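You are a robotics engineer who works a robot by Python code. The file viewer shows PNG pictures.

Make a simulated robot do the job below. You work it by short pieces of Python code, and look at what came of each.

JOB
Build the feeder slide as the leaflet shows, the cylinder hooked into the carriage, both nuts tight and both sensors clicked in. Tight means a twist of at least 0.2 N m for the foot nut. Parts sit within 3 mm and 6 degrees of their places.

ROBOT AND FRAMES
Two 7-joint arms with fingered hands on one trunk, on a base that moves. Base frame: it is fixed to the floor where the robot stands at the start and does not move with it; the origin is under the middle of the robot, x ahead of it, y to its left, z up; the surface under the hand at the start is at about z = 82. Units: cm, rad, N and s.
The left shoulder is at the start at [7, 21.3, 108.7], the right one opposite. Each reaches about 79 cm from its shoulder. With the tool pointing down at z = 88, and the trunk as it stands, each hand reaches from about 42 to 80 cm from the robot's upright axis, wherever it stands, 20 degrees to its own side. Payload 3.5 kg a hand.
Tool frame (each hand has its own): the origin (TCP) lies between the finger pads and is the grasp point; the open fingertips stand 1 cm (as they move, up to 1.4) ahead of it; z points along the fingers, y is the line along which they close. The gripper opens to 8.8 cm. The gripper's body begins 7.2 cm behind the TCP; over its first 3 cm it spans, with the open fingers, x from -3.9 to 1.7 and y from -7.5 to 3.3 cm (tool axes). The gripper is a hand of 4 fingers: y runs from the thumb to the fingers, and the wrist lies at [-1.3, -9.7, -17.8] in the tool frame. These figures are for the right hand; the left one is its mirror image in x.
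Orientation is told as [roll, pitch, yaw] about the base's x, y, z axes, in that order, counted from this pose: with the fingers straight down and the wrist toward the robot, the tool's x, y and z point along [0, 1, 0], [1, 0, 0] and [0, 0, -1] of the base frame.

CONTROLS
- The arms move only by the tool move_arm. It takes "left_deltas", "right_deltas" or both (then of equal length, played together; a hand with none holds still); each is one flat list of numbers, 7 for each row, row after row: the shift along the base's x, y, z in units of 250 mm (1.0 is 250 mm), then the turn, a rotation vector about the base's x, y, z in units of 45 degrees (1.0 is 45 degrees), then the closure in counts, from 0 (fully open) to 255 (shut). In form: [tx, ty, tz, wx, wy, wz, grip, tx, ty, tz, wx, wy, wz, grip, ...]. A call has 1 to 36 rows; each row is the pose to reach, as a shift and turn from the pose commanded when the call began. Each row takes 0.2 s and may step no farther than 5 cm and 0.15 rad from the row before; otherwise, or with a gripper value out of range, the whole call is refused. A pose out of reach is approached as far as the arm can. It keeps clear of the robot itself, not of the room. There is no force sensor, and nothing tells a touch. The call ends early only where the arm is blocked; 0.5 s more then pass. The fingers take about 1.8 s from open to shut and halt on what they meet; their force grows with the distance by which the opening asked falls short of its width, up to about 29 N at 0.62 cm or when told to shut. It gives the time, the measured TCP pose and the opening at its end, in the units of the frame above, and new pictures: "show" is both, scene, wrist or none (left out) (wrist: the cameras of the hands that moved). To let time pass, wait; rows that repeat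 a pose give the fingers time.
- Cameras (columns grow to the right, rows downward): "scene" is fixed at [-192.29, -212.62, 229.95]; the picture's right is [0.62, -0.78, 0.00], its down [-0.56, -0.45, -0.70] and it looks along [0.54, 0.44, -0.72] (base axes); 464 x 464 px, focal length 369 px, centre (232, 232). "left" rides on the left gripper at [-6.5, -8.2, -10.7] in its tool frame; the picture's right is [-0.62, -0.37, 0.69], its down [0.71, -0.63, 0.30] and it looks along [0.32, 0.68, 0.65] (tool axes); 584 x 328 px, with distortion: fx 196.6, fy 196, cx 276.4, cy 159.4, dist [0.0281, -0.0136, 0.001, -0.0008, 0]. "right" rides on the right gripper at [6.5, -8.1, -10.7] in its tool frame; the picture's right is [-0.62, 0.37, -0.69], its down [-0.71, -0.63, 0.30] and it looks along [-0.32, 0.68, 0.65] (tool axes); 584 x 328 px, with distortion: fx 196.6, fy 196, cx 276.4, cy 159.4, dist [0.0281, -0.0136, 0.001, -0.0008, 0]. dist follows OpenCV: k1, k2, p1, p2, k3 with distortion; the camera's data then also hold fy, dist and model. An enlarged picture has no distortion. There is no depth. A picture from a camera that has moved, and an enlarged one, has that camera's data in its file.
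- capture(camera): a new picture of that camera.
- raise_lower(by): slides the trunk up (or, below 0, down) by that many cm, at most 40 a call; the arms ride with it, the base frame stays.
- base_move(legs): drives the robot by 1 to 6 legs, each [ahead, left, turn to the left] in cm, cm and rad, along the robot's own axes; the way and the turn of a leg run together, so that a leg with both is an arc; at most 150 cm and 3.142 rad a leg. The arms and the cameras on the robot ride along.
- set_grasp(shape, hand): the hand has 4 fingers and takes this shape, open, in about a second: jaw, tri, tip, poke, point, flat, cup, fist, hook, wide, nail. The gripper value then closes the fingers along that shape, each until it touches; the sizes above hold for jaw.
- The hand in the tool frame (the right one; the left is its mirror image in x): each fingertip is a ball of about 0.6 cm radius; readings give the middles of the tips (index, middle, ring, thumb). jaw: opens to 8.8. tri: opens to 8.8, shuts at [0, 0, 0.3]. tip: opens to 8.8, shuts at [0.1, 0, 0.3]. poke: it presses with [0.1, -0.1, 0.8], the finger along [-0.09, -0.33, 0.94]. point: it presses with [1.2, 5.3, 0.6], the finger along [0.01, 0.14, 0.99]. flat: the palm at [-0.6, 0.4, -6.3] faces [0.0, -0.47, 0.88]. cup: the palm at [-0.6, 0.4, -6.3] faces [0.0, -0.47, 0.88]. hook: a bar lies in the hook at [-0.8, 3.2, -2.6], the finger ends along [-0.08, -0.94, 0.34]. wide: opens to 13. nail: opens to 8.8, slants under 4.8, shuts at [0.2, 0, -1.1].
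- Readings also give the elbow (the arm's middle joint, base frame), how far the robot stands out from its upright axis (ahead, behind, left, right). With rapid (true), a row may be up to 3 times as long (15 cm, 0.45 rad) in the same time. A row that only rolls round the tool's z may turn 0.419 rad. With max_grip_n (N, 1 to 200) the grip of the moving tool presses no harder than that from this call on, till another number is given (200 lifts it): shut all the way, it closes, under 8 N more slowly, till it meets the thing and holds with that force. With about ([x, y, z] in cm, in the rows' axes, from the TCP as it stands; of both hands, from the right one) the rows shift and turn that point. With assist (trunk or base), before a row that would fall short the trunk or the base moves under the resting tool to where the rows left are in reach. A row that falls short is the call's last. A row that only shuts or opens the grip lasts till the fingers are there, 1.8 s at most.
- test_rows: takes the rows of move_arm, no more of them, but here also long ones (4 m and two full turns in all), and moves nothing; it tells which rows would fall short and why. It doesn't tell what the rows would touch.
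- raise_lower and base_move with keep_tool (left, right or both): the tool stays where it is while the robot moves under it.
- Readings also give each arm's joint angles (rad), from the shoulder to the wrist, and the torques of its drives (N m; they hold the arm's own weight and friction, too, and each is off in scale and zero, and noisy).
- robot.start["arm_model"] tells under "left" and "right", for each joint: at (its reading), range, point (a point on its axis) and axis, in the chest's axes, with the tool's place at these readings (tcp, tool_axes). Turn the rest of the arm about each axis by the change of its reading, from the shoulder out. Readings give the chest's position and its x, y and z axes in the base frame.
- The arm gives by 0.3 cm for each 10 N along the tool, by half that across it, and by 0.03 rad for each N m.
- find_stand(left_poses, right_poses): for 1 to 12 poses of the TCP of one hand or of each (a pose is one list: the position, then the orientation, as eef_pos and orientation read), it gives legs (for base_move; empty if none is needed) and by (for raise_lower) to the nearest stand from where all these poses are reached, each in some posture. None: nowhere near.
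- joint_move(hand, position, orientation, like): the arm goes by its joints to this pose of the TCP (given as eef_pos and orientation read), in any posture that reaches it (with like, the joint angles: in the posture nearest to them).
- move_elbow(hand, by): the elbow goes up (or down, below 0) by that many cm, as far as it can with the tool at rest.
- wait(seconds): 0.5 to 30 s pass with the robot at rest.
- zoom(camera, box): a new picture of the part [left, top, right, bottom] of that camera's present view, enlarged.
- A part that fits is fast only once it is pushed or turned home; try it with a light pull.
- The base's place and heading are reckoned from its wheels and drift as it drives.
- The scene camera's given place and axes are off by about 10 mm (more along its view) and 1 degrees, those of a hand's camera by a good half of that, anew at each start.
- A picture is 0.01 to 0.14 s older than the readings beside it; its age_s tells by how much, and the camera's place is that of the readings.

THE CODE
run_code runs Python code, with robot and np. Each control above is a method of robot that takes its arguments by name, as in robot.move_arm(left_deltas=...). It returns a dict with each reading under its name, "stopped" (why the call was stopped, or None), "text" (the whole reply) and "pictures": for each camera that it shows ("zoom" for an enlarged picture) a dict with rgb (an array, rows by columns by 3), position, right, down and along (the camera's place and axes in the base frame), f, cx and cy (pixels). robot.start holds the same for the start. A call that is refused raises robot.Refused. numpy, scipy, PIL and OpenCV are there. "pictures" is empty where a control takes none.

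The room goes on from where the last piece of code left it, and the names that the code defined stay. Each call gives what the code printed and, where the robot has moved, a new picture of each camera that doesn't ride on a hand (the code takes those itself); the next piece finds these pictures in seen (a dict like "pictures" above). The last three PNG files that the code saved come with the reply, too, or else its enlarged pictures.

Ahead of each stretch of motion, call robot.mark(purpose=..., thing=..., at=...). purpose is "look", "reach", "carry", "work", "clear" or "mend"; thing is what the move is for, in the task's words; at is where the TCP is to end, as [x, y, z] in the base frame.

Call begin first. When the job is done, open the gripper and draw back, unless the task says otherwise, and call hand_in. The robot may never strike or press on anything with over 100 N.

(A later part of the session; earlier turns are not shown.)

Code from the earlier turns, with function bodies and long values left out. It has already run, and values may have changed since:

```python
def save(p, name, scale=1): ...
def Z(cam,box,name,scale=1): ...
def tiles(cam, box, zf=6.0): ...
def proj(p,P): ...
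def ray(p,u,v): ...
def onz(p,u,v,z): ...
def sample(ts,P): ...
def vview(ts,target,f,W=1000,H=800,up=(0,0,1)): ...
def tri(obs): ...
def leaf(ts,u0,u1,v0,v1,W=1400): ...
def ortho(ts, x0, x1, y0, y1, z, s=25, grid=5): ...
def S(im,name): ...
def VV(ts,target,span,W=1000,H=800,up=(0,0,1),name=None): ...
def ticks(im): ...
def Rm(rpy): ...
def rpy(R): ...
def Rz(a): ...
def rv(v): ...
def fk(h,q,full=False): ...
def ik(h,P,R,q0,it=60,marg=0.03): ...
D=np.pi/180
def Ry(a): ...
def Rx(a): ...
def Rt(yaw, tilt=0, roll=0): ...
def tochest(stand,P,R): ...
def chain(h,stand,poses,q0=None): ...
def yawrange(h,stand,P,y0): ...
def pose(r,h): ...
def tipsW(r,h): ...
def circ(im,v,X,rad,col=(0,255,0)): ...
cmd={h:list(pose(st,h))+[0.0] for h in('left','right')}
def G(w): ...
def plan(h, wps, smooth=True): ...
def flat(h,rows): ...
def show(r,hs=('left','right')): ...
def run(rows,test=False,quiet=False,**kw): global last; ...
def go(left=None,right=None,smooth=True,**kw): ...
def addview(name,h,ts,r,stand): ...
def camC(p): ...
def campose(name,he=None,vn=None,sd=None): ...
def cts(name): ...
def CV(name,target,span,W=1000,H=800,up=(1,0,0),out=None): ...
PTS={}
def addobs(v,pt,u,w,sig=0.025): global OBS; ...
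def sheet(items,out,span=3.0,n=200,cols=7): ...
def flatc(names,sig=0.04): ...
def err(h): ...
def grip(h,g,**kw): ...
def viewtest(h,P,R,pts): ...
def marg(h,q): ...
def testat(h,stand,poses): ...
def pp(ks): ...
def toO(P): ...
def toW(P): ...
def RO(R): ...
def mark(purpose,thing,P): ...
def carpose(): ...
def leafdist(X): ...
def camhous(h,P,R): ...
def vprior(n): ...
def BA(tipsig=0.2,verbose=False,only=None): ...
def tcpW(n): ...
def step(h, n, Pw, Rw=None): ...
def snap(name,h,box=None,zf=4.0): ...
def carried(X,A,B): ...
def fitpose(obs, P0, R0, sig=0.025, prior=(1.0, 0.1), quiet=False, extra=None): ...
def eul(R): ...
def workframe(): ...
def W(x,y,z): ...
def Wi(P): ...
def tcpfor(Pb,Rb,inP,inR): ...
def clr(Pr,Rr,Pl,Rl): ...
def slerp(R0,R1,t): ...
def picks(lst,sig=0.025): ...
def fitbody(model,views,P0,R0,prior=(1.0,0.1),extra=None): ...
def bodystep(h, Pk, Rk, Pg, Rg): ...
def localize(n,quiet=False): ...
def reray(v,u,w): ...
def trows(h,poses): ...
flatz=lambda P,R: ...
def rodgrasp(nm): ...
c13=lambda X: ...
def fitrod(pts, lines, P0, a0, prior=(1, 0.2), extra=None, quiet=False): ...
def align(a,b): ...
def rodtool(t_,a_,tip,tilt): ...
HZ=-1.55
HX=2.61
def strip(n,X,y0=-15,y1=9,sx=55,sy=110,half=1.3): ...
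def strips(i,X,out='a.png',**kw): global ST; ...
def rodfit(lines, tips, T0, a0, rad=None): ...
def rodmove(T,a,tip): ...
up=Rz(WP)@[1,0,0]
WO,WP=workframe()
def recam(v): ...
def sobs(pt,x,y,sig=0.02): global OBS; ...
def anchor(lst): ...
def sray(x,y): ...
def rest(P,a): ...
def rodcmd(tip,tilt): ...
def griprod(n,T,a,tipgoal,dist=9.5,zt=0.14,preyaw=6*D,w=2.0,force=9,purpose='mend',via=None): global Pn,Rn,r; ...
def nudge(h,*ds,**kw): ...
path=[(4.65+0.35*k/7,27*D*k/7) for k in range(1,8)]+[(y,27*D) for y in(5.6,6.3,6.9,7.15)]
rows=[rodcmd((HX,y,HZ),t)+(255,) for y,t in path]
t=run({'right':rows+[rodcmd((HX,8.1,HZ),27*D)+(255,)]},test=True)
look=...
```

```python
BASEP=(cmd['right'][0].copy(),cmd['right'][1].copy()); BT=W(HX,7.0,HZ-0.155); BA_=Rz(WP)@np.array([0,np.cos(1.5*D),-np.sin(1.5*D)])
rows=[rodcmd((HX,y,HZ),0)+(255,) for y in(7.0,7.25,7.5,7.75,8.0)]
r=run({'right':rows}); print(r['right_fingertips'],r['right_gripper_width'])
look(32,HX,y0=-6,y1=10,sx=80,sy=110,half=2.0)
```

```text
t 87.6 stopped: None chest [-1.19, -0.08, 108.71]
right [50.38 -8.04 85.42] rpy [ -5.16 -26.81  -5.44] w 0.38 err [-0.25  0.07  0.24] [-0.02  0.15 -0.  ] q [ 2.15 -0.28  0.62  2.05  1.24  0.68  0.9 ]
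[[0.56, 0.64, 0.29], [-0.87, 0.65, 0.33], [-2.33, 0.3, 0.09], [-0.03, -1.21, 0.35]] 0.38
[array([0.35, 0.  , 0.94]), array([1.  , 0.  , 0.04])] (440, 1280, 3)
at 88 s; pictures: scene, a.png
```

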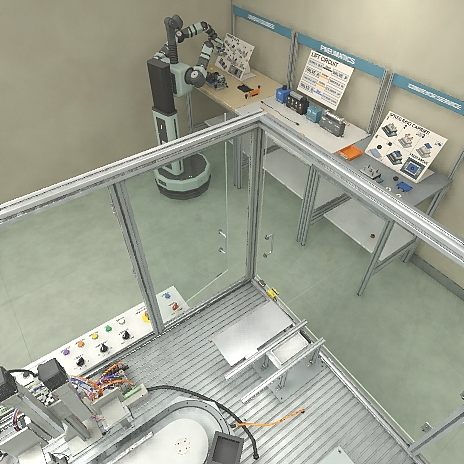

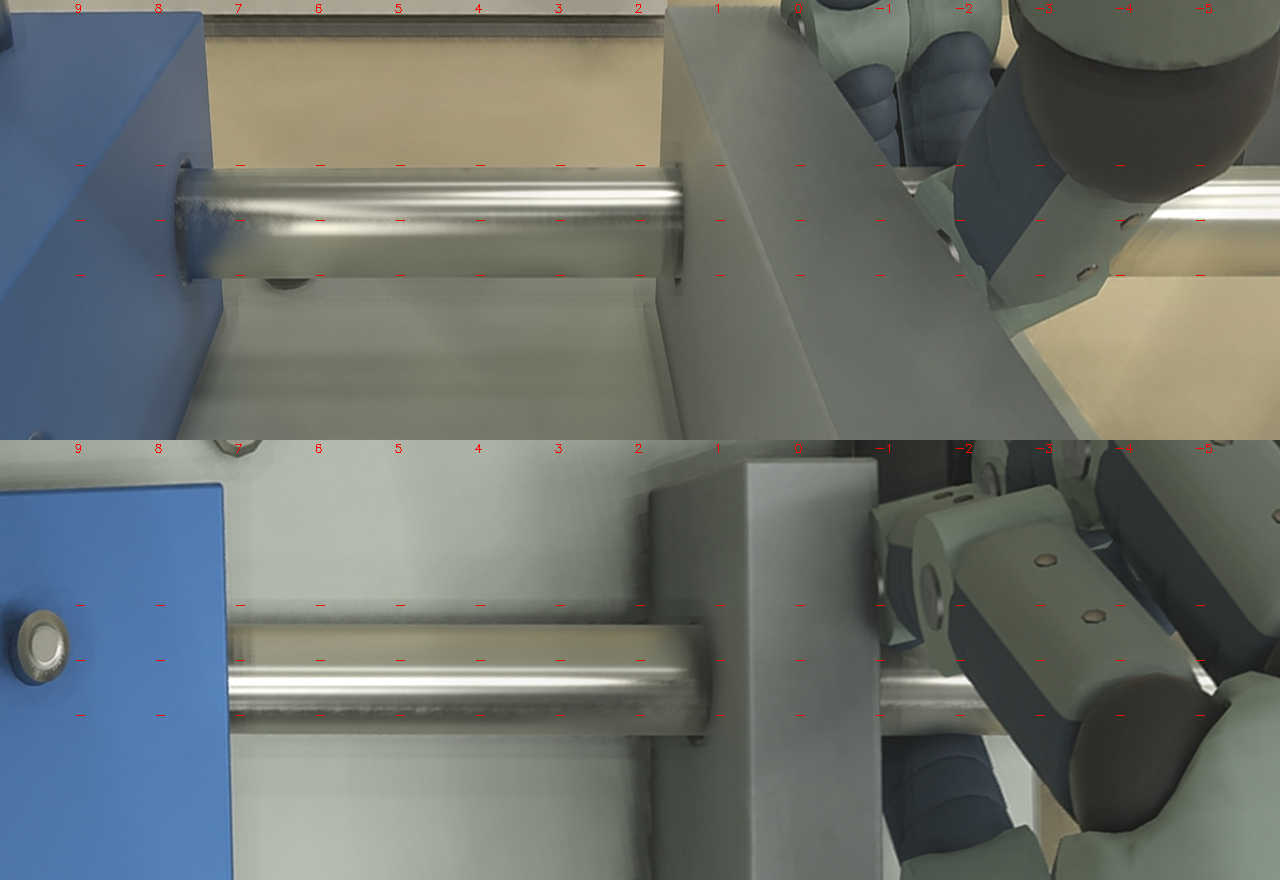

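```python
P,R,g=cmd['right']; RW=RO(Rz(WP))
mark('clear','rod',toO(W(1.0,-11.5,-1.25)))
P1=P+RW@[-0.15,-0.1,0]
r=run({'right':[(P1,R,G(2.0))]},quiet=True)
Pb,Rb=step('right','R32',W(1.0,-11.4,-1.25),Rt(WP))
wps=[(P1-R@[0,0,2.0]+RW@[0,-0.5,0],None,None,1.0),(Pb+RW@[0,0.5,2.4],Rb,None,2.0,0.11),(Pb,None,None,1.0)]
mark('reach','rod',Pb)
r=go(right=wps); print(r['right_fingertips'],r['right_gripper_width'])
look(33,HX,y0=-12,y1=10,sx=60,sy=90,half=2.0)
P,R=tcpW('R33'); print([Wi(P+R@t_) for t_ in np.array(r['right_fingertips'])])
```

```text
t 92.4 stopped: None chest [-1.2, -0.09, 108.77]
right [ 46.31 -17.24  85.42] rpy [  0.06  -0.06 -15.58] w 2.01 err [-0.11  0.04  0.16] [0.04 0.05 0.24] q [2.32 0.3  0.61 2.18 0.87 0.35 0.36]
[[0.43, 1.52, 0.27], [-0.91, 1.58, 0.27], [-2.29, 1.58, 0.03], [-0.04, -1.65, 0.28]] 2.01
[array([0.72, 0.  , 0.69]), array([1.  , 0.  , 0.03])] (360, 1320, 3)
[array([  2.67, -10.82,  -1.53]), array([  2.73, -12.16,  -1.53]), array([  2.74, -13.54,  -1.3 ]), array([ -0.5 , -11.31,  -1.55])]
at 92 s; pictures: scene, a.png
```

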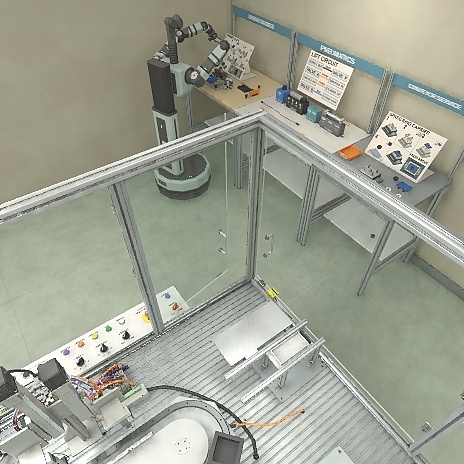

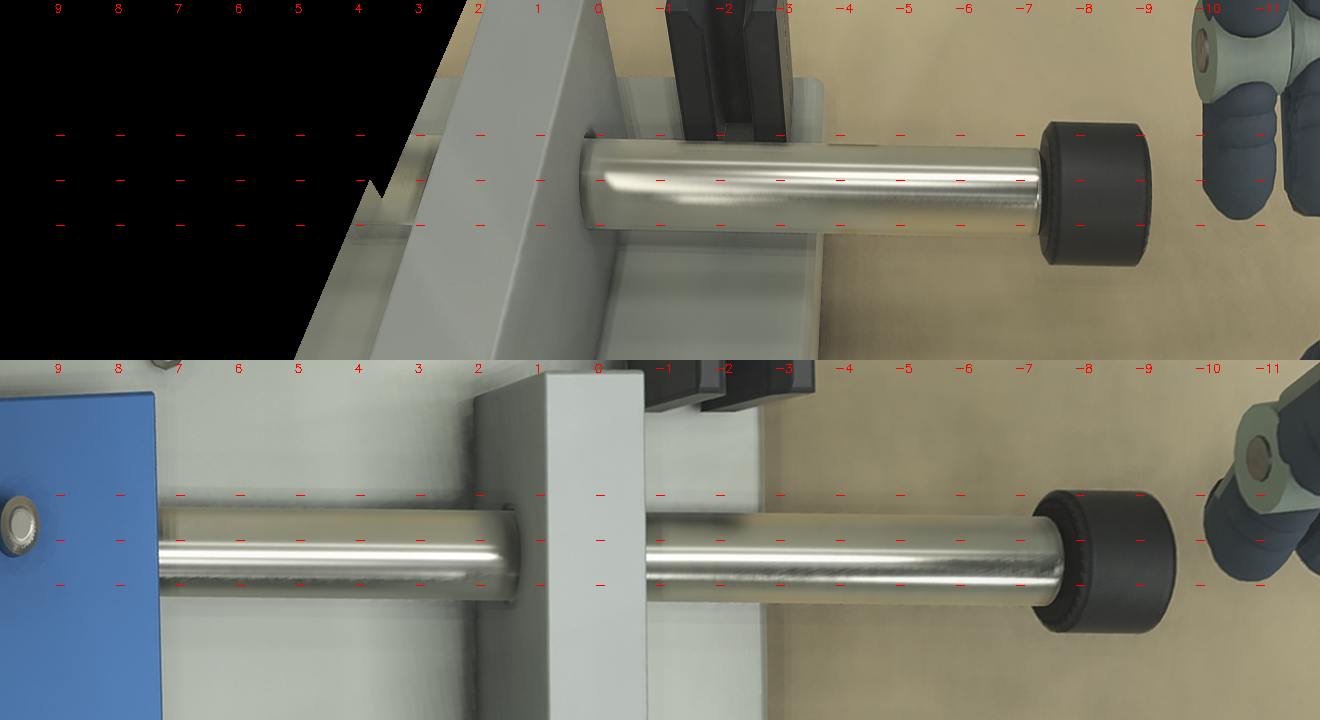

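```python
mark('work','rod',toO(W(0.8,-2.8,-1.25)))
r=nudge('right',(-0.3,0.4,0.05),*[(0,d,0) for d in(0.5,0.6,0.8,1.0,1.0,1.0,0.8,0.5,0.3,0.3,0.3)])
look(34,HX,y0=-6,y1=17,sx=56,sy=80,half=2.2)
P,R=tcpW('R34'); print([Wi(P+R@t_) for t_ in np.array(r['right_fingertips'])])
```

```text
t 95.1 stopped: None chest [-1.2, -0.06, 108.73]
right [48.04 -9.95 85.56] rpy [ -0.06  -0.06 -15.7 ] w 1.98 err [-0.13  0.03  0.25] [-0.07  0.09  0.13] q [2.25 0.09 0.74 2.02 0.95 0.24 0.48]
[[0.5, 1.54, 0.3], [-0.91, 1.58, 0.27], [-2.29, 1.58, 0.03], [-0.04, -1.65, 0.28]] 1.98
[array([0.72, 0.  , 0.7 ]), array([1.  , 0.  , 0.03])] (352, 1288, 3)
[array([ 2.34, -3.4 , -1.45]), array([ 2.39, -4.81, -1.42]), array([ 2.39, -6.19, -1.17]), array([-0.85, -3.95, -1.43])]
at 95 s; pictures: scene, a.png
```

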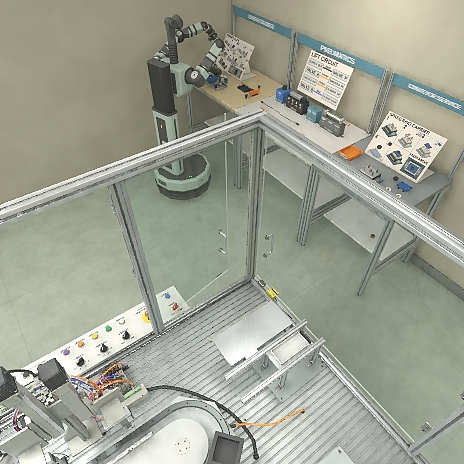

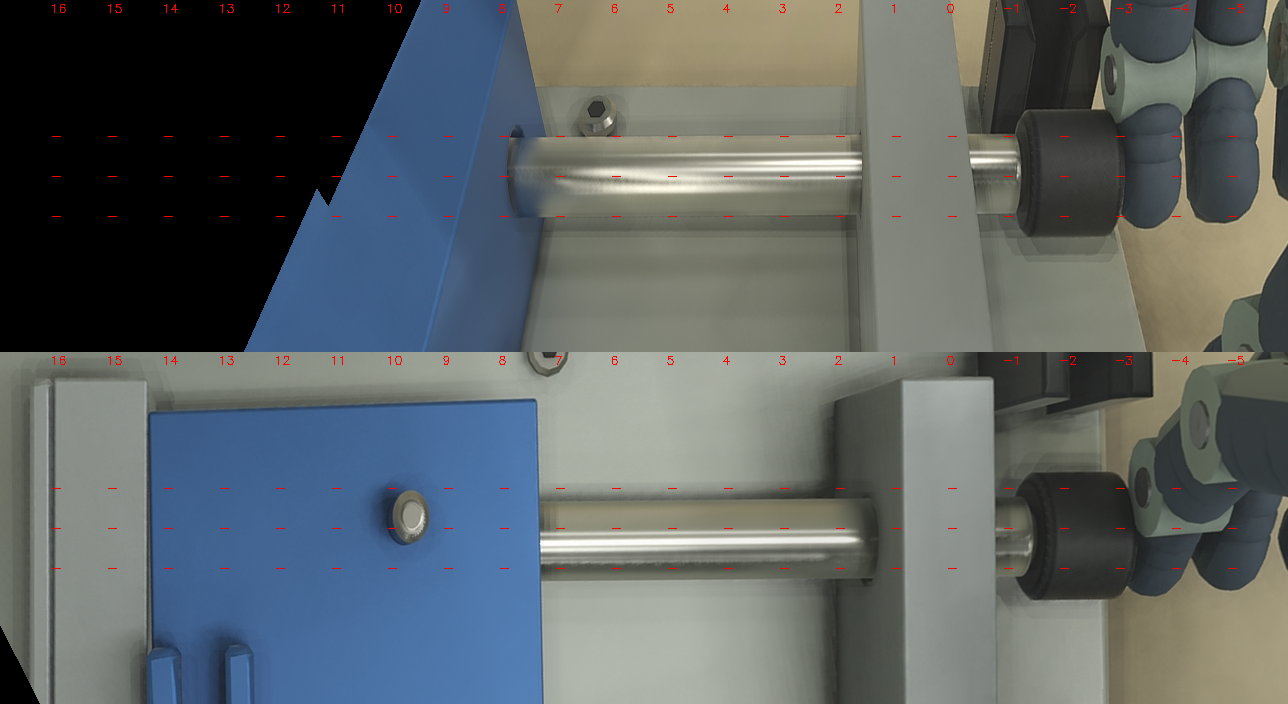

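```python
r=nudge('right',*[(0,d,0) for d in(0.2,0.25,0.3,0.3,0.2,0.1)]); print(r['right_joint torques'])
look(35,HX,y0=-6,y1=17,sx=56,sy=80,half=2.2)
```

```text
t 96.6 stopped: None chest [-1.21, -0.1, 108.73]
right [48.3  -8.8  85.56] rpy [ -0.06  -0.06 -15.7 ] w 2.05 err [-0.24 -0.11  0.25] [-0.07  0.09  0.13] q [2.24 0.05 0.76 1.98 0.96 0.21 0.49]
[[0.51, 1.64, 0.3], [-0.91, 1.58, 0.27], [-2.29, 1.58, 0.03], [-0.04, -1.65, 0.28]] 2.05
[12.39, 0.77, 5.84, -3.23, -0.16, 0.53, 0.12]
[array([0.71, 0.  , 0.7 ]), array([1.  , 0.  , 0.03])] (352, 1288, 3)
at 97 s; pictures: scene, a.png
```

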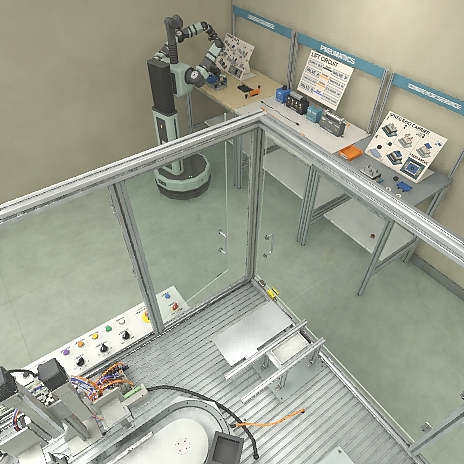

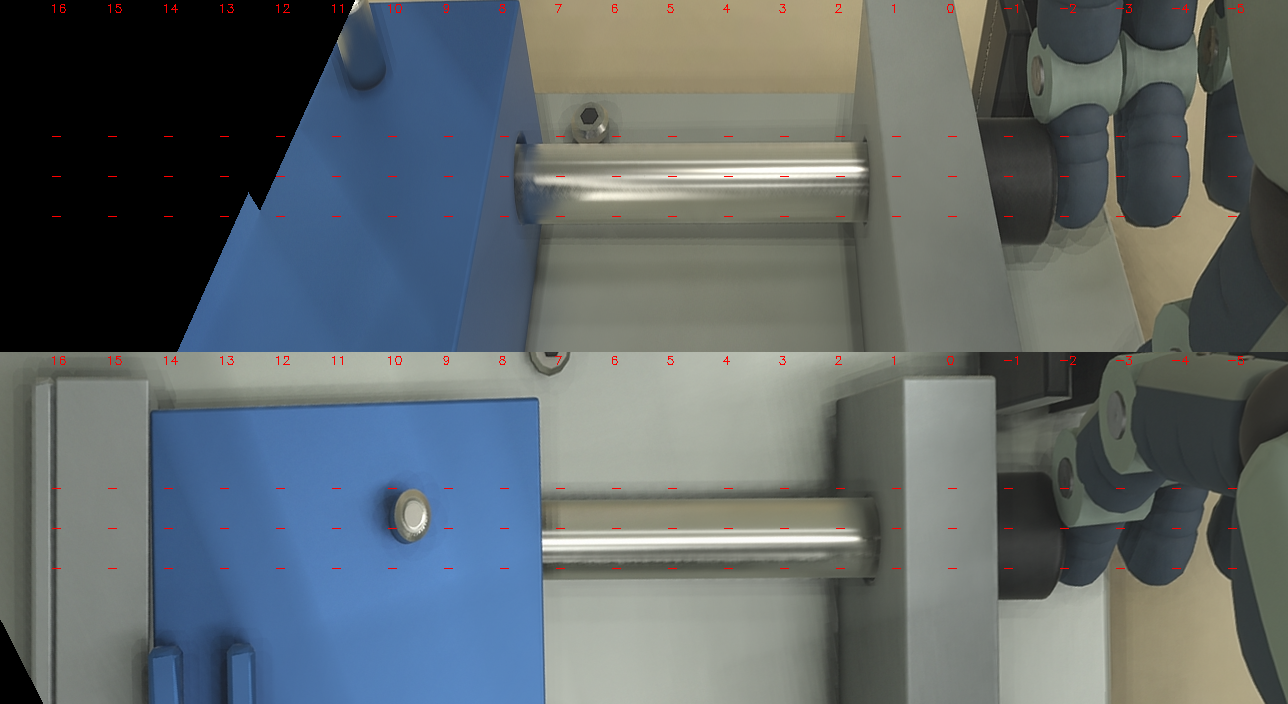

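```python
pp(['farTip','farHd','farSh','lugF'])
T=PTS['farTip'].copy(); a=T-PTS['farHd']; a[2]=0; a/=np.linalg.norm(a)
def rodgrip(T,a,dist=9.85,zt=0.14,preyaw=7*D):
    Rg=align(Rz(WP)@[0,1,0],a)@Rt(WP+preyaw,0,-1.5*D); return T-dist*a-Rg@np.array([0,-0.1,zt]),Rg
Pg,Rg=rodgrip(T,a)
Pn,Rn=step('right','R35',Pg,Rg); P0=cmd['right'][0]
Pl=cmd['left'][0]+RW@[-5.2,0,0]
mark('reach','rod',Pn)
r=go(left=[(Pl,None,None,0.7)],right=[(P0+RW@[0,-1.2,0.3],None,None,1.0),(P0+RW@[1,-4,3.5],None,G(2.6),2.5),(Pn+[0,0,4],Rn,None,3),(Pn+[0,0,1.2],None,None,1.2)])
snap('R36','right',[0,0,400,328],5); snap('L36','left',[330,0,584,300],6)
sheet([('R36',p) for p in('farTip','farHd','lfBR','kF','kN','nutF','postTR')]+[('L36',p) for p in('blkTL','blkTR','blkNL','blkNR','scrC','scrD','farTip')],'a.png')
vl=CV('L36',W(0,4,-1),22,1300,750,up=up); S(ticks(vl['rgb']),'b.png')
```

```text
farTip [ 64.07 -18.63  83.9 ]; farHd [ 59.6  -34.62  83.89]; farSh [ 59.75 -33.82  83.91]; lugF [ 59.79 -30.85  83.93]
t 100.7 stopped: None chest [-1.18, -0.09, 108.79]
left [ 58.92   6.31 105.11] rpy [  0.     0.11 -44.75] w 2.04 err [-0.19 -0.14  0.12] [0.08 0.08 0.31] q [ 2.14  0.35  1.28  1.19  0.99 -0.44 -1.29]
right [ 61.65 -28.04  85.23] rpy [-1.38  0.11 -8.48] w 2.5 err [-0.08 -0.12  0.24] [0.03 0.2  0.23] q [ 2.13  0.46  0.47  1.48  0.53  0.04 -0.39]
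at 101 s; pictures: scene, a.png, b.png
```

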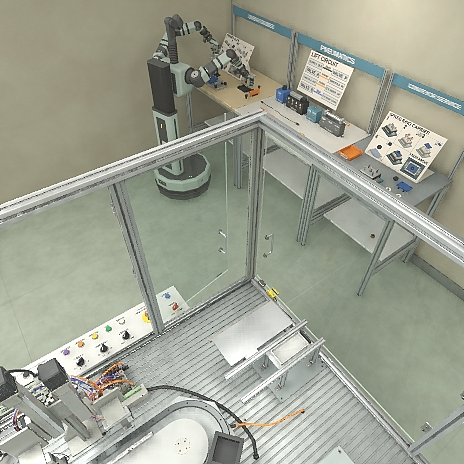

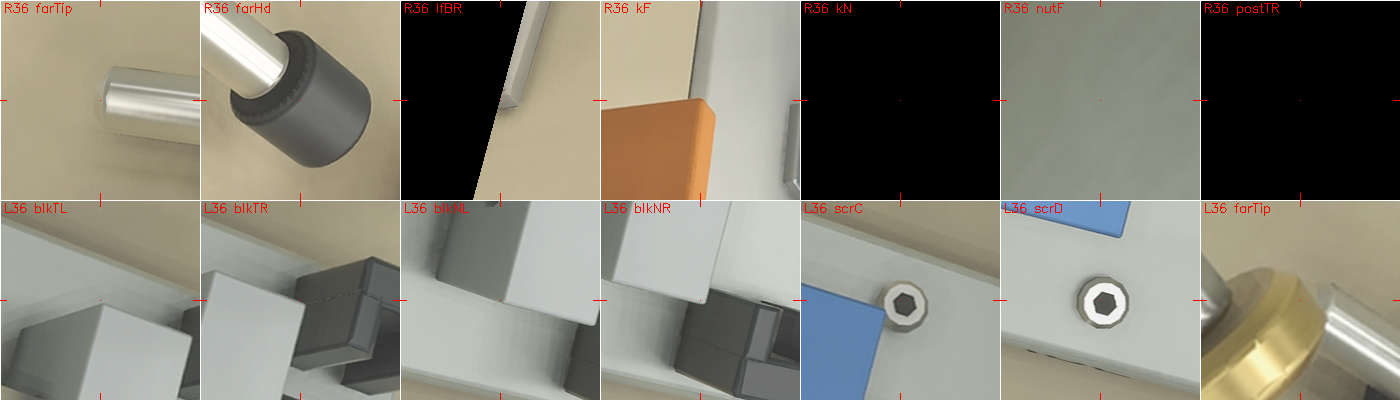

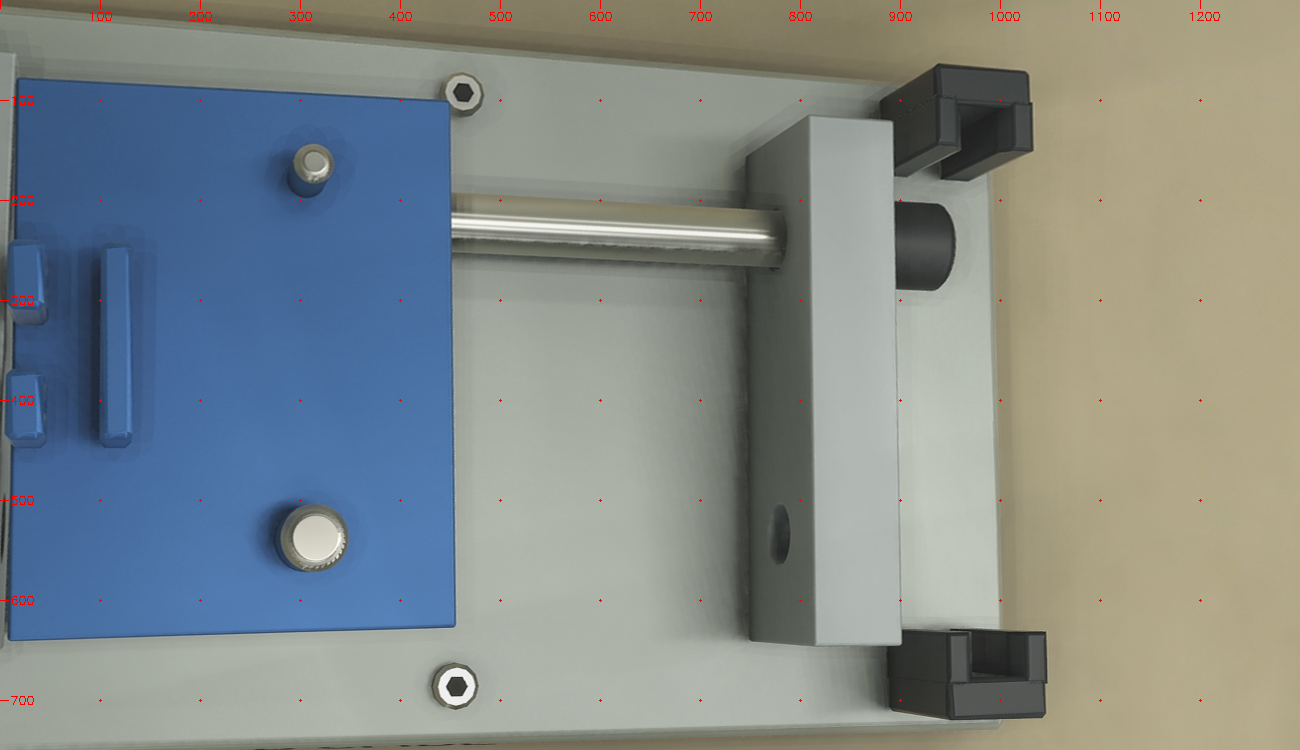

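```python
picks([(99,99)],0.04); picks([(301,98),(701,99),(103,303),(304,304),(504,302),(706,302),(905,304),(1105,304)])
localize('R36'); localize('L36')
Pn,Rn=step('right','R36',Pg,Rg); print(Pn-cmd['right'][0])
mark('reach','rod',Pn)
r=go(right=[(Pn,Rn,G(2.0),0.7,0.05)])
r=grip('right',255,max_grip_n=9)
a_exp=Rz(3.5*D)@a; a_exp=Rz(-7*D)@a_exp   # the rod swings about 3.5 deg more in the jaw
Tg=T-9.85*a+9.85*a_exp
way=[rodmove(Tg,a_exp,tp) for tp in((6,-6,-0.9),(-2.3,-4.8,-1.3),(-HX,-1.2,HZ))]
P0=cmd['right'][0].copy()
mark('carry','rod',way[-1][0])
r=go(right=[(P0+[0,0,1.8],None,None,0.9)]+[w_+(None,sp) for w_,sp in zip(way,(2.8,2.5,1.2))]); print(r['right_fingertips'],r['right_gripper_width'])
look(37,-HX,y0=-12,y1=3,sx=85,sy=130,half=1.4)
```

```text
R36 res [0.01 0.01 0.01] [-0.02 -0.01 -0.02]
L36 res [0.02 0.01 0.01 0.02 0.01 0.01] [0.04 0.06 0.03]
[-0.07 -0.08 -1.19]
t 101.6 stopped: None chest [-1.18, -0.1, 108.79]
right [ 61.62 -27.94  84.07] rpy [-1.38  0.11 -8.48] w 1.97 err [-0.05  0.06  0.26] [0.15 0.29 0.27] q [ 2.11  0.46  0.46  1.48  0.51  0.06 -0.39]
t 102.9 stopped: None chest [-1.19, -0.1, 108.79]
right [ 61.6  -27.99  84.04] rpy [-1.38  0.17 -8.48] w 0.48 err [-0.07  0.01  0.23] [0.16 0.34 0.27] q [ 2.11  0.46  0.46  1.48  0.51  0.06 -0.39]
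[[0.56, 0.71, 0.44], [-0.89, 0.62, 0.32], [-2.39, 0.3, 0.11], [0.0, -1.25, 0.28]]
t 106.5 stopped: None chest [-1.23, -0.05, 108.74]
right [ 42.99 -15.82  85.44] rpy [-1.38 -0.11 -5.1 ] w 0.23 err [-0.03  0.08  0.32] [0.11 0.07 0.42] q [2.36 0.3  0.6  2.32 0.81 0.44 0.27]
[[0.35, 0.7, 0.37], [-0.89, 0.62, 0.32], [-2.29, 0.13, 0.14], [0.05, -1.09, 0.37]] 0.23
[array([0.73, 0.  , 0.68]), array([1.  , 0.  , 0.03])] (364, 1275, 3)
at 106 s; pictures: scene, a.png
```

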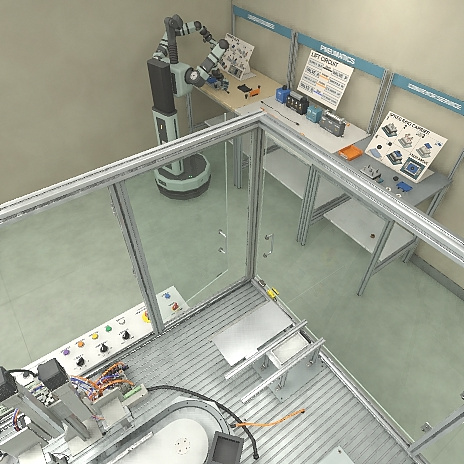

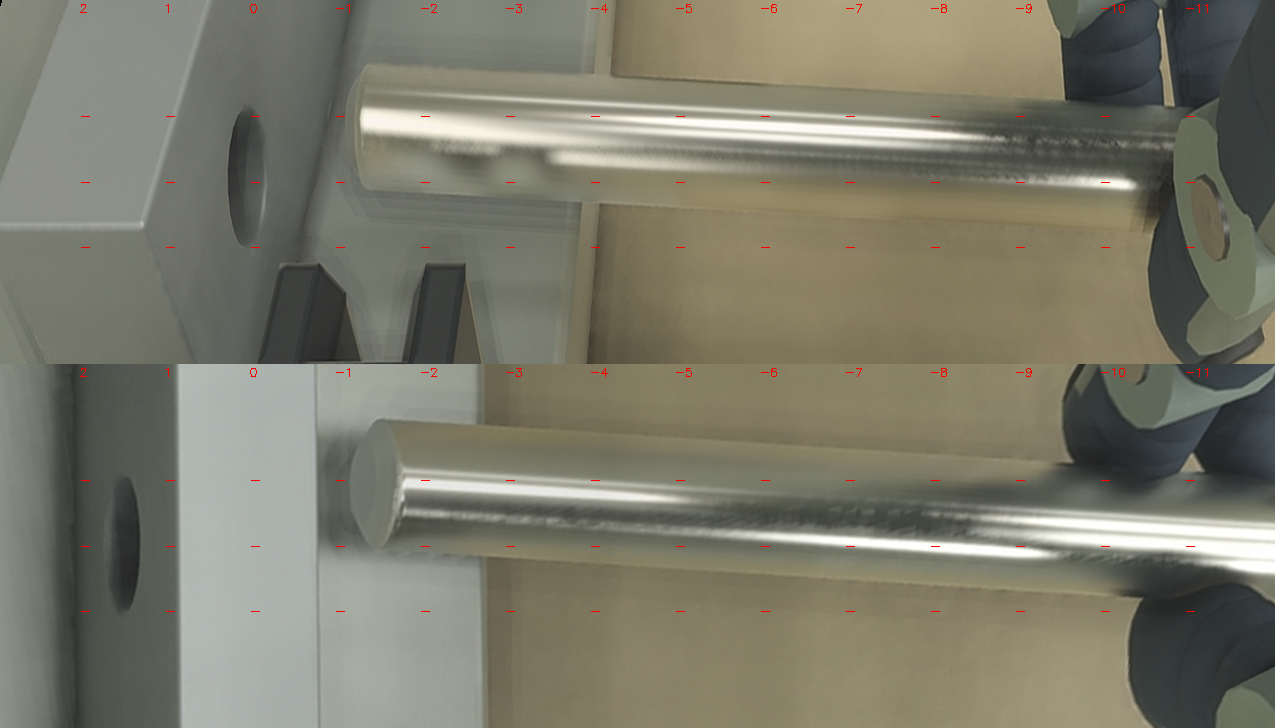

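```python
anchor([((247,177),(-HX,0,HZ)),((124,544),(-HX,1.54,HZ))])
T,a=rodfit([(420,67,193),(720,82,210),(1000,97,225),(440,423,552),(720,441,570),(1000,459,588)],[(354,127,0),(371,483,0)],W(-2.1,-1.2,-1.6),Rz(WP)@[0,1,0])
P,R=tcpW('R37'); t_,a_=R.T@(T-P),R.T@a; print('tool',t_,a_,t_-a_*t_[0]/a_[0])
rows=[rodmove(T,a,(-HX,y,HZ))+(255,) for y in(-0.7,-0.22)]
r=run({'right':rows}); print(r['right_fingertips'],r['right_gripper_width'])
look(38,-HX,y0=-12,y1=3,sx=85,sy=130,half=1.4)
```

```text
shift [-0.01 -0.08 -0.05]
shift [-0.02 -0.   -0.  ]
cost 1.8 dia 0.99 sd [0.02 0.04 0.03] tip [-2.15 -1.25 -1.47] dir deg (x,z) [2.33 0.53] grip at [ -2.6  -12.44  -1.57]
tool [ 9.44  2.12 -0.09] [ 0.97  0.23 -0.03] [ 0.   -0.06  0.24]
t 107.3 stopped: None chest [-1.22, -0.05, 108.74]
right [ 43.13 -15.01  85.29] rpy [-1.83  0.34 -3.15] w 0.23 err [-0.1  -0.12  0.17] [0.19 0.42 0.04] q [2.36 0.28 0.62 2.3  0.8  0.42 0.24]
[[0.35, 0.7, 0.37], [-0.89, 0.62, 0.32], [-2.29, 0.13, 0.14], [0.05, -1.09, 0.37]] 0.23
[array([0.72, 0.  , 0.69]), array([1.  , 0.  , 0.03])] (364, 1275, 3)
at 107 s; pictures: scene, a.png
```

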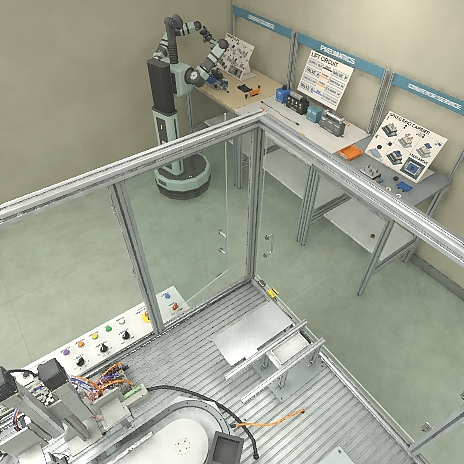

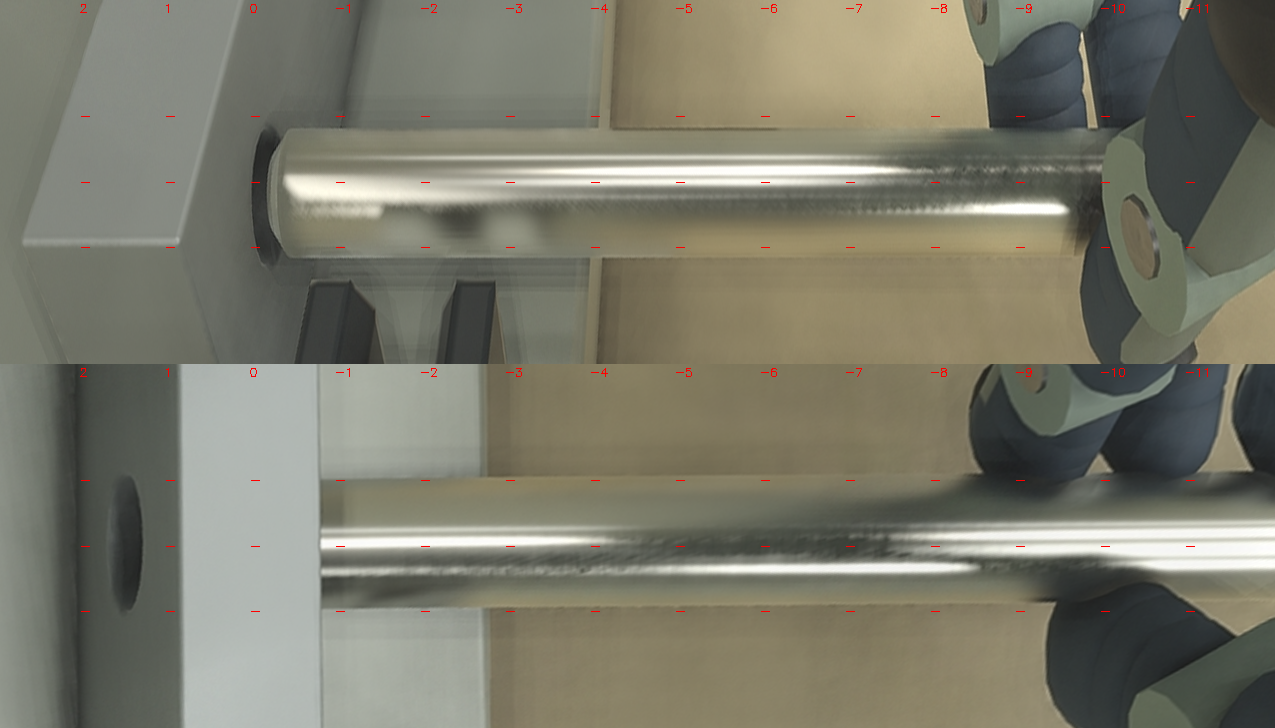

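```python
mark('work','rod',toO(W(-HX,-1.8,-1.4)))
r=nudge('right',(0,0.15,-0.04),(0,0.18,0),(0,0.2,0),(0,0.2,0))
look(39,-HX,y0=-12,y1=3,sx=85,sy=130,half=1.4)
```

```text
t 108.6 stopped: None chest [-1.22, -0.05, 108.74]
right [ 43.25 -14.21  85.27] rpy [-1.83  0.34 -3.15] w 0.23 err [-0.18 -0.02  0.19] [0.19 0.42 0.04] q [2.35 0.26 0.63 2.29 0.8  0.41 0.26]
[[0.35, 0.7, 0.37], [-0.89, 0.62, 0.32], [-2.29, 0.13, 0.14], [0.05, -1.09, 0.37]] 0.23
[array([0.72, 0.  , 0.69]), array([1.  , 0.  , 0.03])] (364, 1275, 3)
at 109 s; pictures: scene, a.png
```

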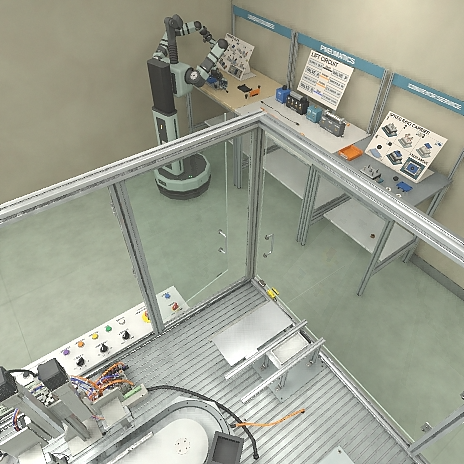

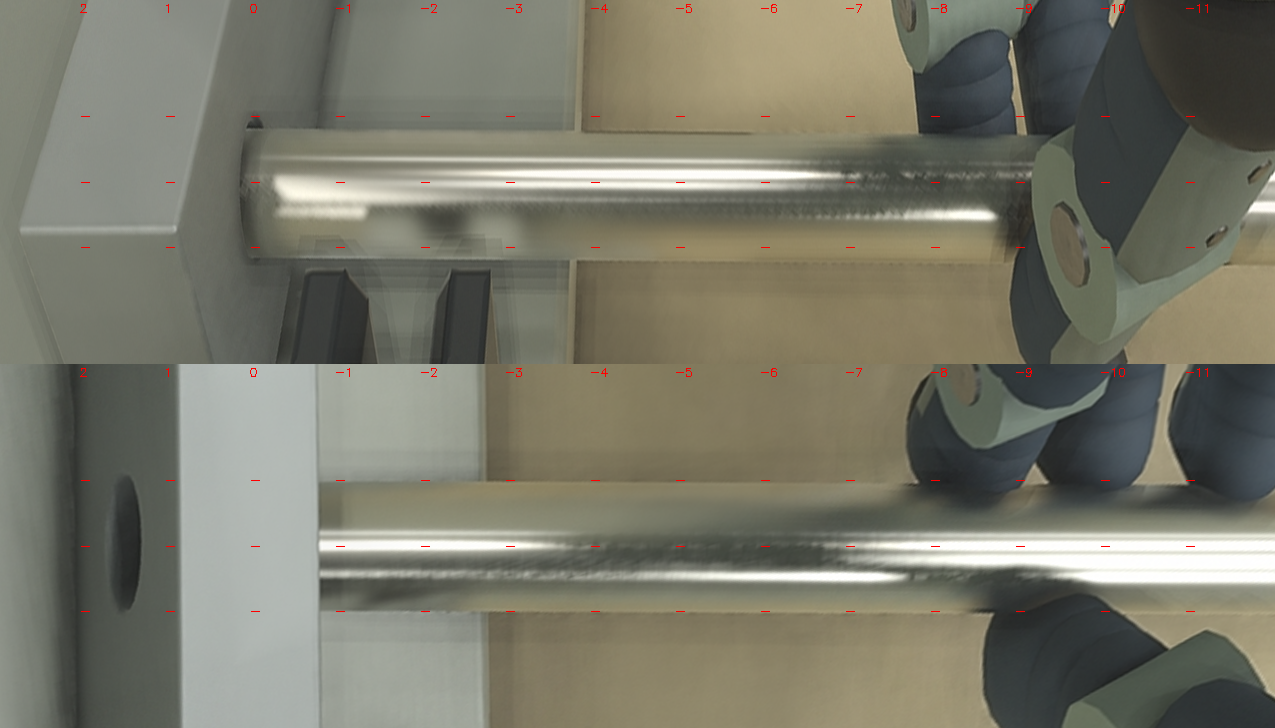

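```python
BASEP=(cmd['right'][0].copy(),cmd['right'][1].copy()); BT=W(-HX,0.55,HZ); BA_=Rz(WP)@[0,1,0]
path=[(y,0) for y in(0.9,1.5,2.2)]+[(2.2+3.0*k/8,-30*D*k/8) for k in range(1,9)]+[(y,-30*D) for y in(5.9,6.6,7.1,7.3)]
rows=[rodcmd((-HX,y,HZ),t)+(255,) for y,t in path]
t=run({'right':rows},test=True)
if 'every row' in t['text']:
    r=run({'right':rows}); print(r['right_fingertips'],r['right_gripper_width'])
    look(40,-HX,y0=-6,y1=10,sx=80,sy=110,half=2.2)
```

```text
15 rows; every row is in reach
right fingertips at the last pose, as now bent (base frame): [[45.5, -7.3, 84.6], [45.4, -8.6, 84.6], [45.0, -10.0, 84.8], [44.0, -7.6, 85.5]]
t 112.1 stopped: None chest [-1.26, -0.09, 108.79]
right [45.08 -7.7  85.39] rpy [ 5.16 29.39 -1.38] w 0.18 err [-0.11 -0.03  0.36] [-0.02  0.27 -0.03] q [ 2.2   0.23  0.74  1.77  0.72 -0.34  0.01]
[[0.5, 0.84, 0.43], [-0.97, 0.59, 0.41], [-2.29, 0.13, 0.14], [0.05, -1.09, 0.37]] 0.18
[array([0.97, 0.  , 0.25]), array([1.  , 0.  , 0.03])] (484, 1280, 3)
at 112 s; pictures: scene, a.png
```

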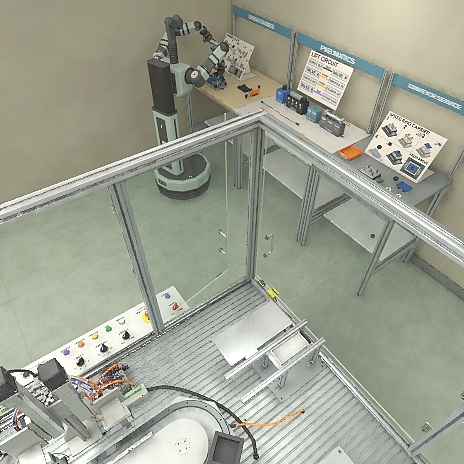

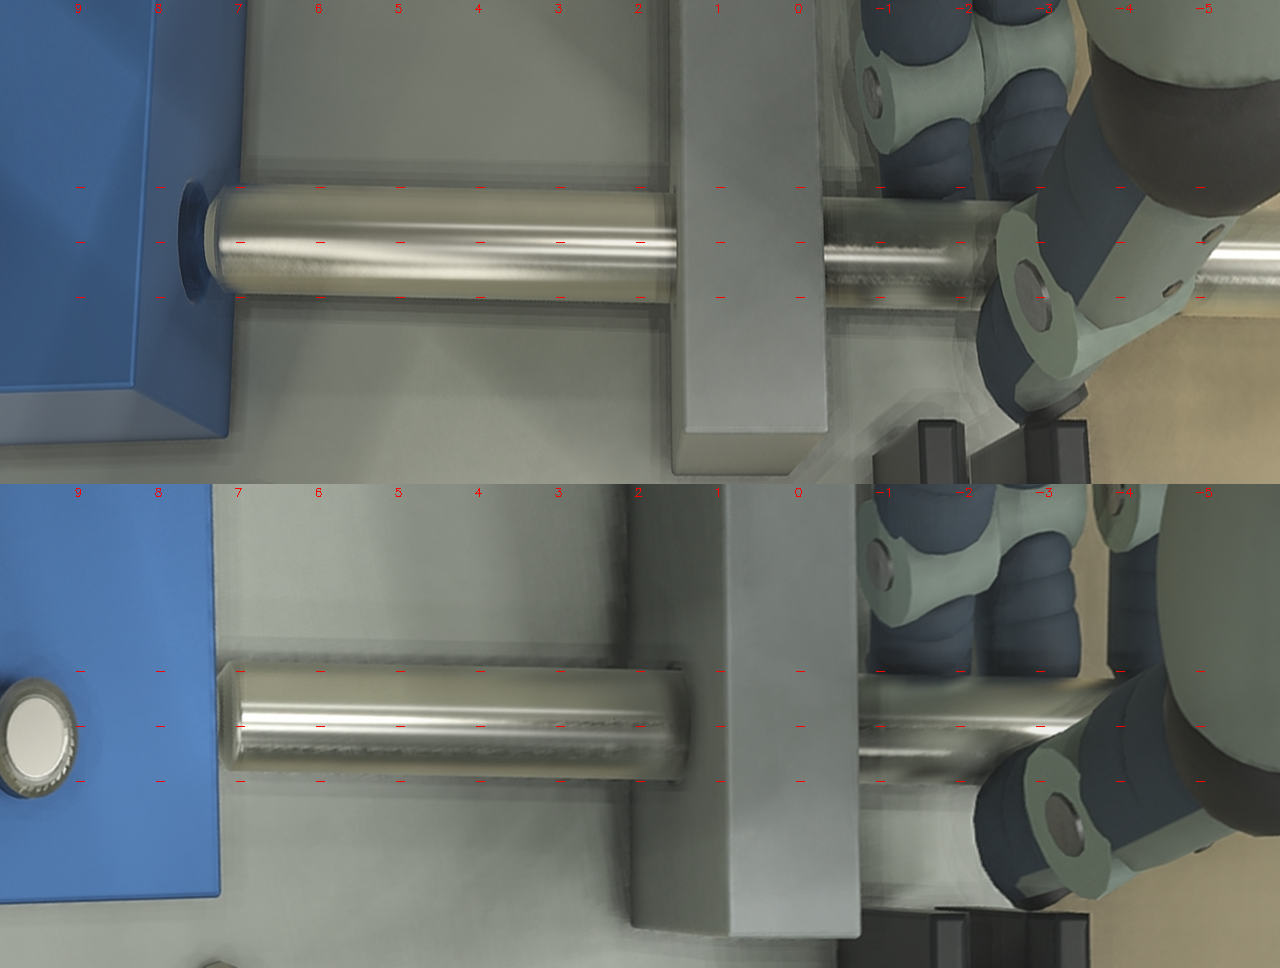

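```python
r=nudge('right',(0,0.25,0),(0,0.25,0),(0,0.25,0))
look(41,-HX,y0=-6,y1=10,sx=80,sy=80,half=2.2)
```

```text
t 113.1 stopped: None chest [-1.19, -0.26, 108.86]
right [45.28 -7.01 85.11] rpy [ 5.1  29.39 -1.49] w 0.2 err [-0.11 -0.06  0.08] [-0.07  0.28 -0.12] q [ 2.19  0.21  0.75  1.75  0.73 -0.35  0.02]
[[0.5, 0.84, 0.43], [-0.97, 0.59, 0.41], [-2.42, 0.31, 0.15], [-0.02, -1.04, 0.25]] 0.2
[array([0.97, 0.  , 0.25]), array([1.  , 0.  , 0.03])] (352, 1280, 3)
at 113 s; pictures: scene, a.png
```

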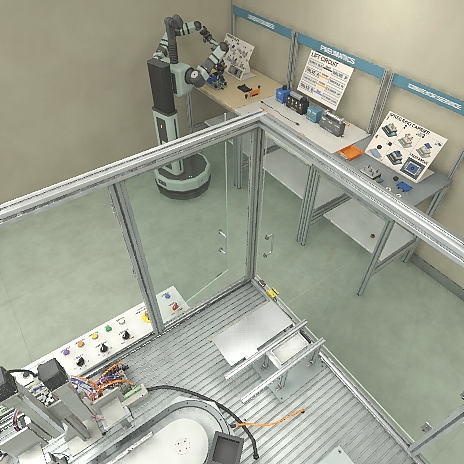

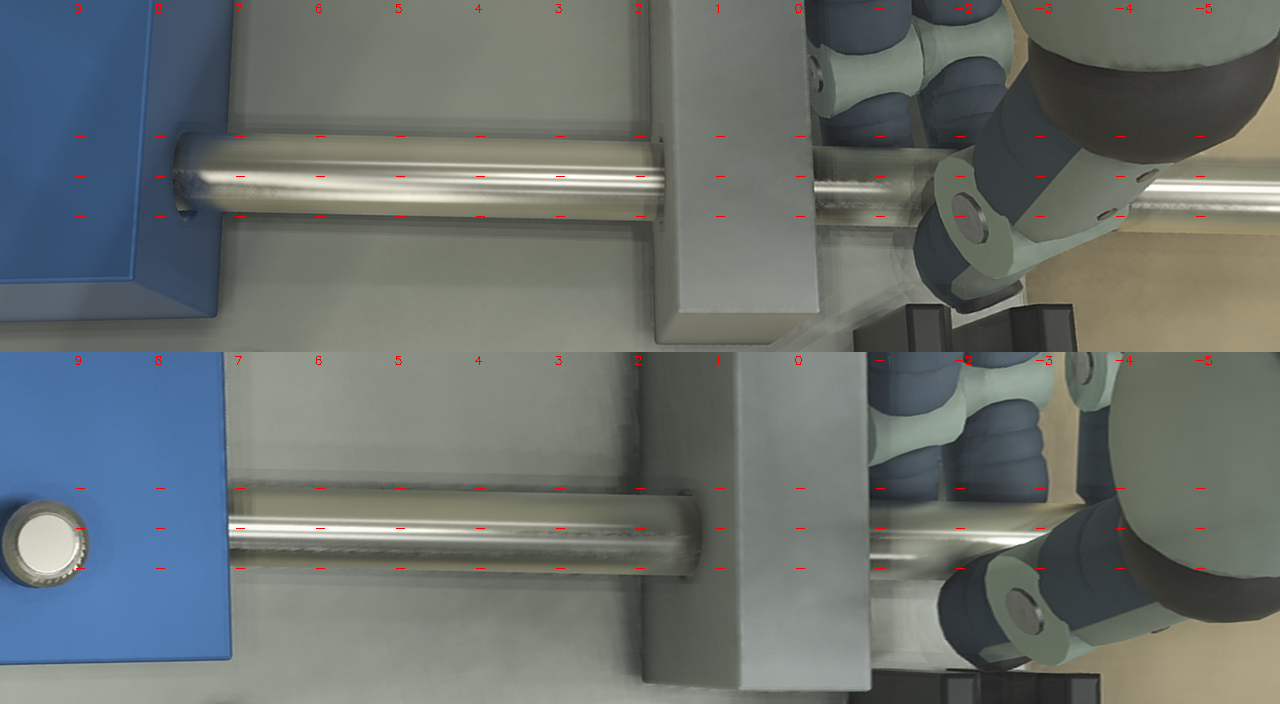

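```python
P,R,g=cmd['right']
Rp=Rt(WP+90*D); Pp=W(-2.55,-11.3,-1.6)-Rp@np.array([0.45,2.1,0.3])
Pb,Rb=step('right','R41',Pp,Rp)
P1=P+R@[0,0.35,-0.15]+RW@[0,-0.08,0]
wps=[(P1-R@[0,0,2.2]+RW@[0,-0.6,0],None,None,1.0),(Pb+RW@[0,1.0,3.0],Rb,G(3.0),2.0,0.14),(Pb,None,None,1.2)]
save_cmd=list(cmd['right']); t=go(right=wps+[(Pb+RW@[0,8.8,0],None,None,3)],test=True)
if 'every row' in t['text']:
    mark('clear','rod',P1)
    r=run({'right':[(P1,R,G(1.6))]},quiet=True)
    mark('reach','rod',Pb)
    r=go(right=wps); print(r['right_fingertips'],r['right_gripper_width'])
    snap('R42','right',[0,0,400,328],5); snap('L42','left',[420,0,584,290],6); strips(42,-HX,y0=-13,y1=10,sx=56,sy=80,half=2.2)
    P,R=tcpW('R42'); print([Wi(P+R@t_) for t_ in np.array(r['right_fingertips'])])
```

```text
21 rows; every row is in reach
right fingertips at the last pose, as now bent (base frame): [[44.8, -8.9, 85.2], [46.1, -9.5, 85.2], [47.4, -10.2, 85.5], [44.8, -10.8, 85.3]]
t 117.8 stopped: None chest [-1.18, -0.06, 108.8]
right [ 42.58 -18.33  85.66] rpy [ 0.34 -0.11 74.37] w 2.78 err [-0.17 -0.04  0.29] [-0.02  0.36  0.05] q [ 2.36  0.78  0.38  2.01  0.18 -0.39 -1.65]
[[0.47, 2.0, 0.4], [-0.91, 2.06, 0.38], [-2.2, 2.09, -0.07], [-0.02, -2.07, 0.32]] 2.78
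[array([0.88, 0.  , 0.47]), array([1.  , 0.  , 0.03])] (352, 1288, 3)
[array([ -2.66, -11.4 ,  -1.51]), array([ -1.28, -11.33,  -1.5 ]), array([  0.02, -11.3 ,  -1.06]), array([ -2.15, -15.46,  -1.44])]
at 118 s; pictures: scene, a.png
```

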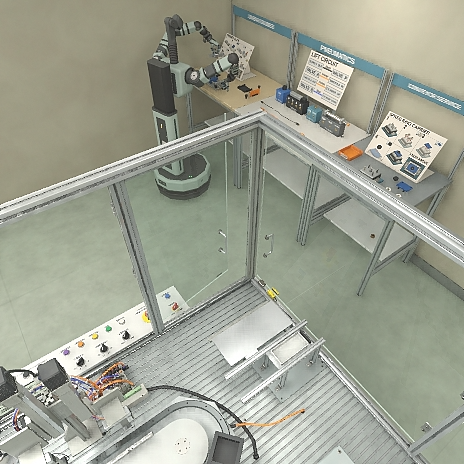

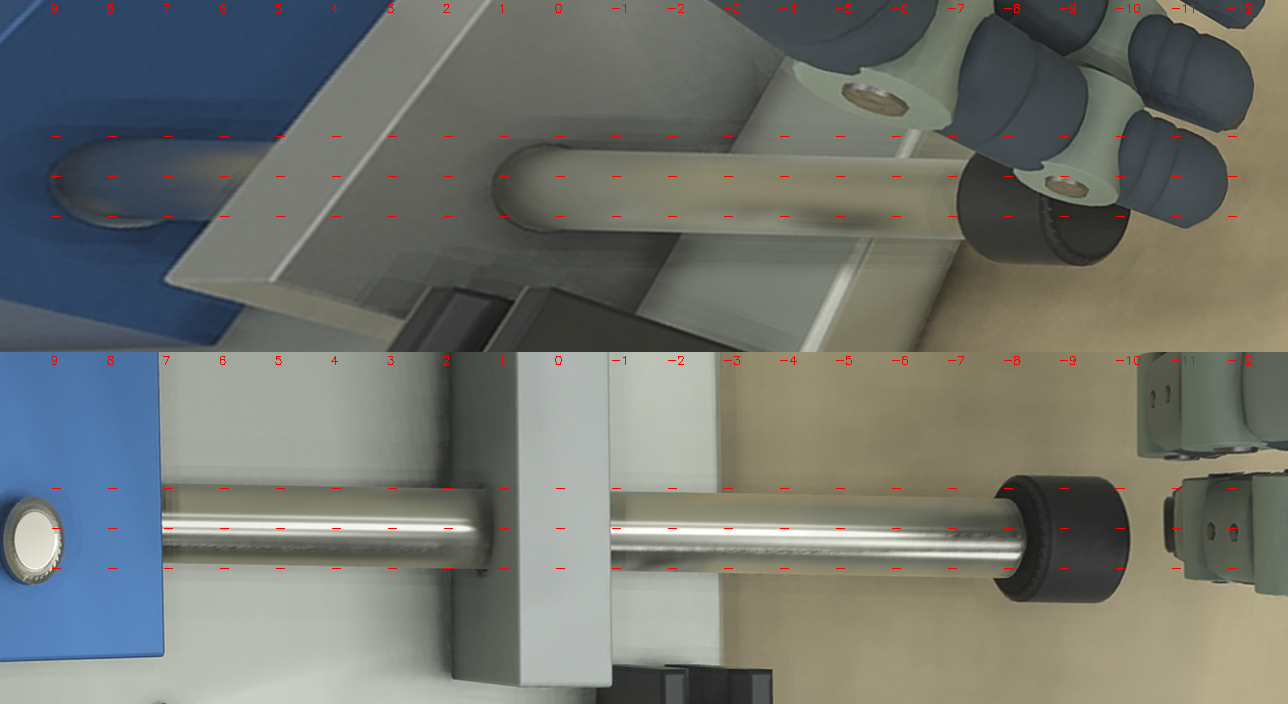

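```python
P,R,g=cmd['right']; tipI=np.array([0.47,2.0,0.4]); I0=P+R@tipI+RW@[0,0,-0.08]
ys=np.cumsum([0.4,0.5,0.6,0.8,1.0,1.0,1.0,0.9,0.7,0.45,0.35,0.3,0.3]); rows=[]
for k,y in enumerate(ys):
    Rk_=R@Rx(0)@rv([ -0.0,0,0]); A=rv(RW@[12*D*min(1,(k+1)/4),0,0]); rows.append((I0+RW@[0,y,0]-A@R@tipI,A@R,g))
print(rpy(rows[-1][1])/D,ys[-1])
mark('work','rod',rows[-1][0])
r=run({'right':rows}); print(r['right_fingertips'],r['right_joint torques'])
snap('R43','right',[100,50,400,328],5); snap('L43','left',[420,0,584,290],6)
vr=CV('R43',W(0,-1,-1),12,900,600,up=(0,0,1)); vl=CV('L43',W(0,3,-1),18,900,600,up=up); S(np.vstack([vr['rgb'],vl['rgb']]),'a.png')
```

```text
[ -0.02 -12.23  74.33] 8.3
t 120.6 stopped: None chest [-1.16, -0.04, 108.8]
right [ 45.02 -10.43  85.13] rpy [  0.   -12.2   74.48] w 2.87 err [ 0.01 -0.09  0.27] [-0.02  0.03  0.16] q [ 2.15  0.73  0.53  1.96 -0.03 -0.29 -1.59]
[[0.52, 1.99, 0.26], [-0.91, 2.06, 0.38], [-2.2, 2.09, -0.07], [-0.02, -2.07, 0.32]] [11.52, -2.95, 6.61, -1.36, -1.05, 0.0, 0.05]
at 121 s; pictures: scene, a.png
```

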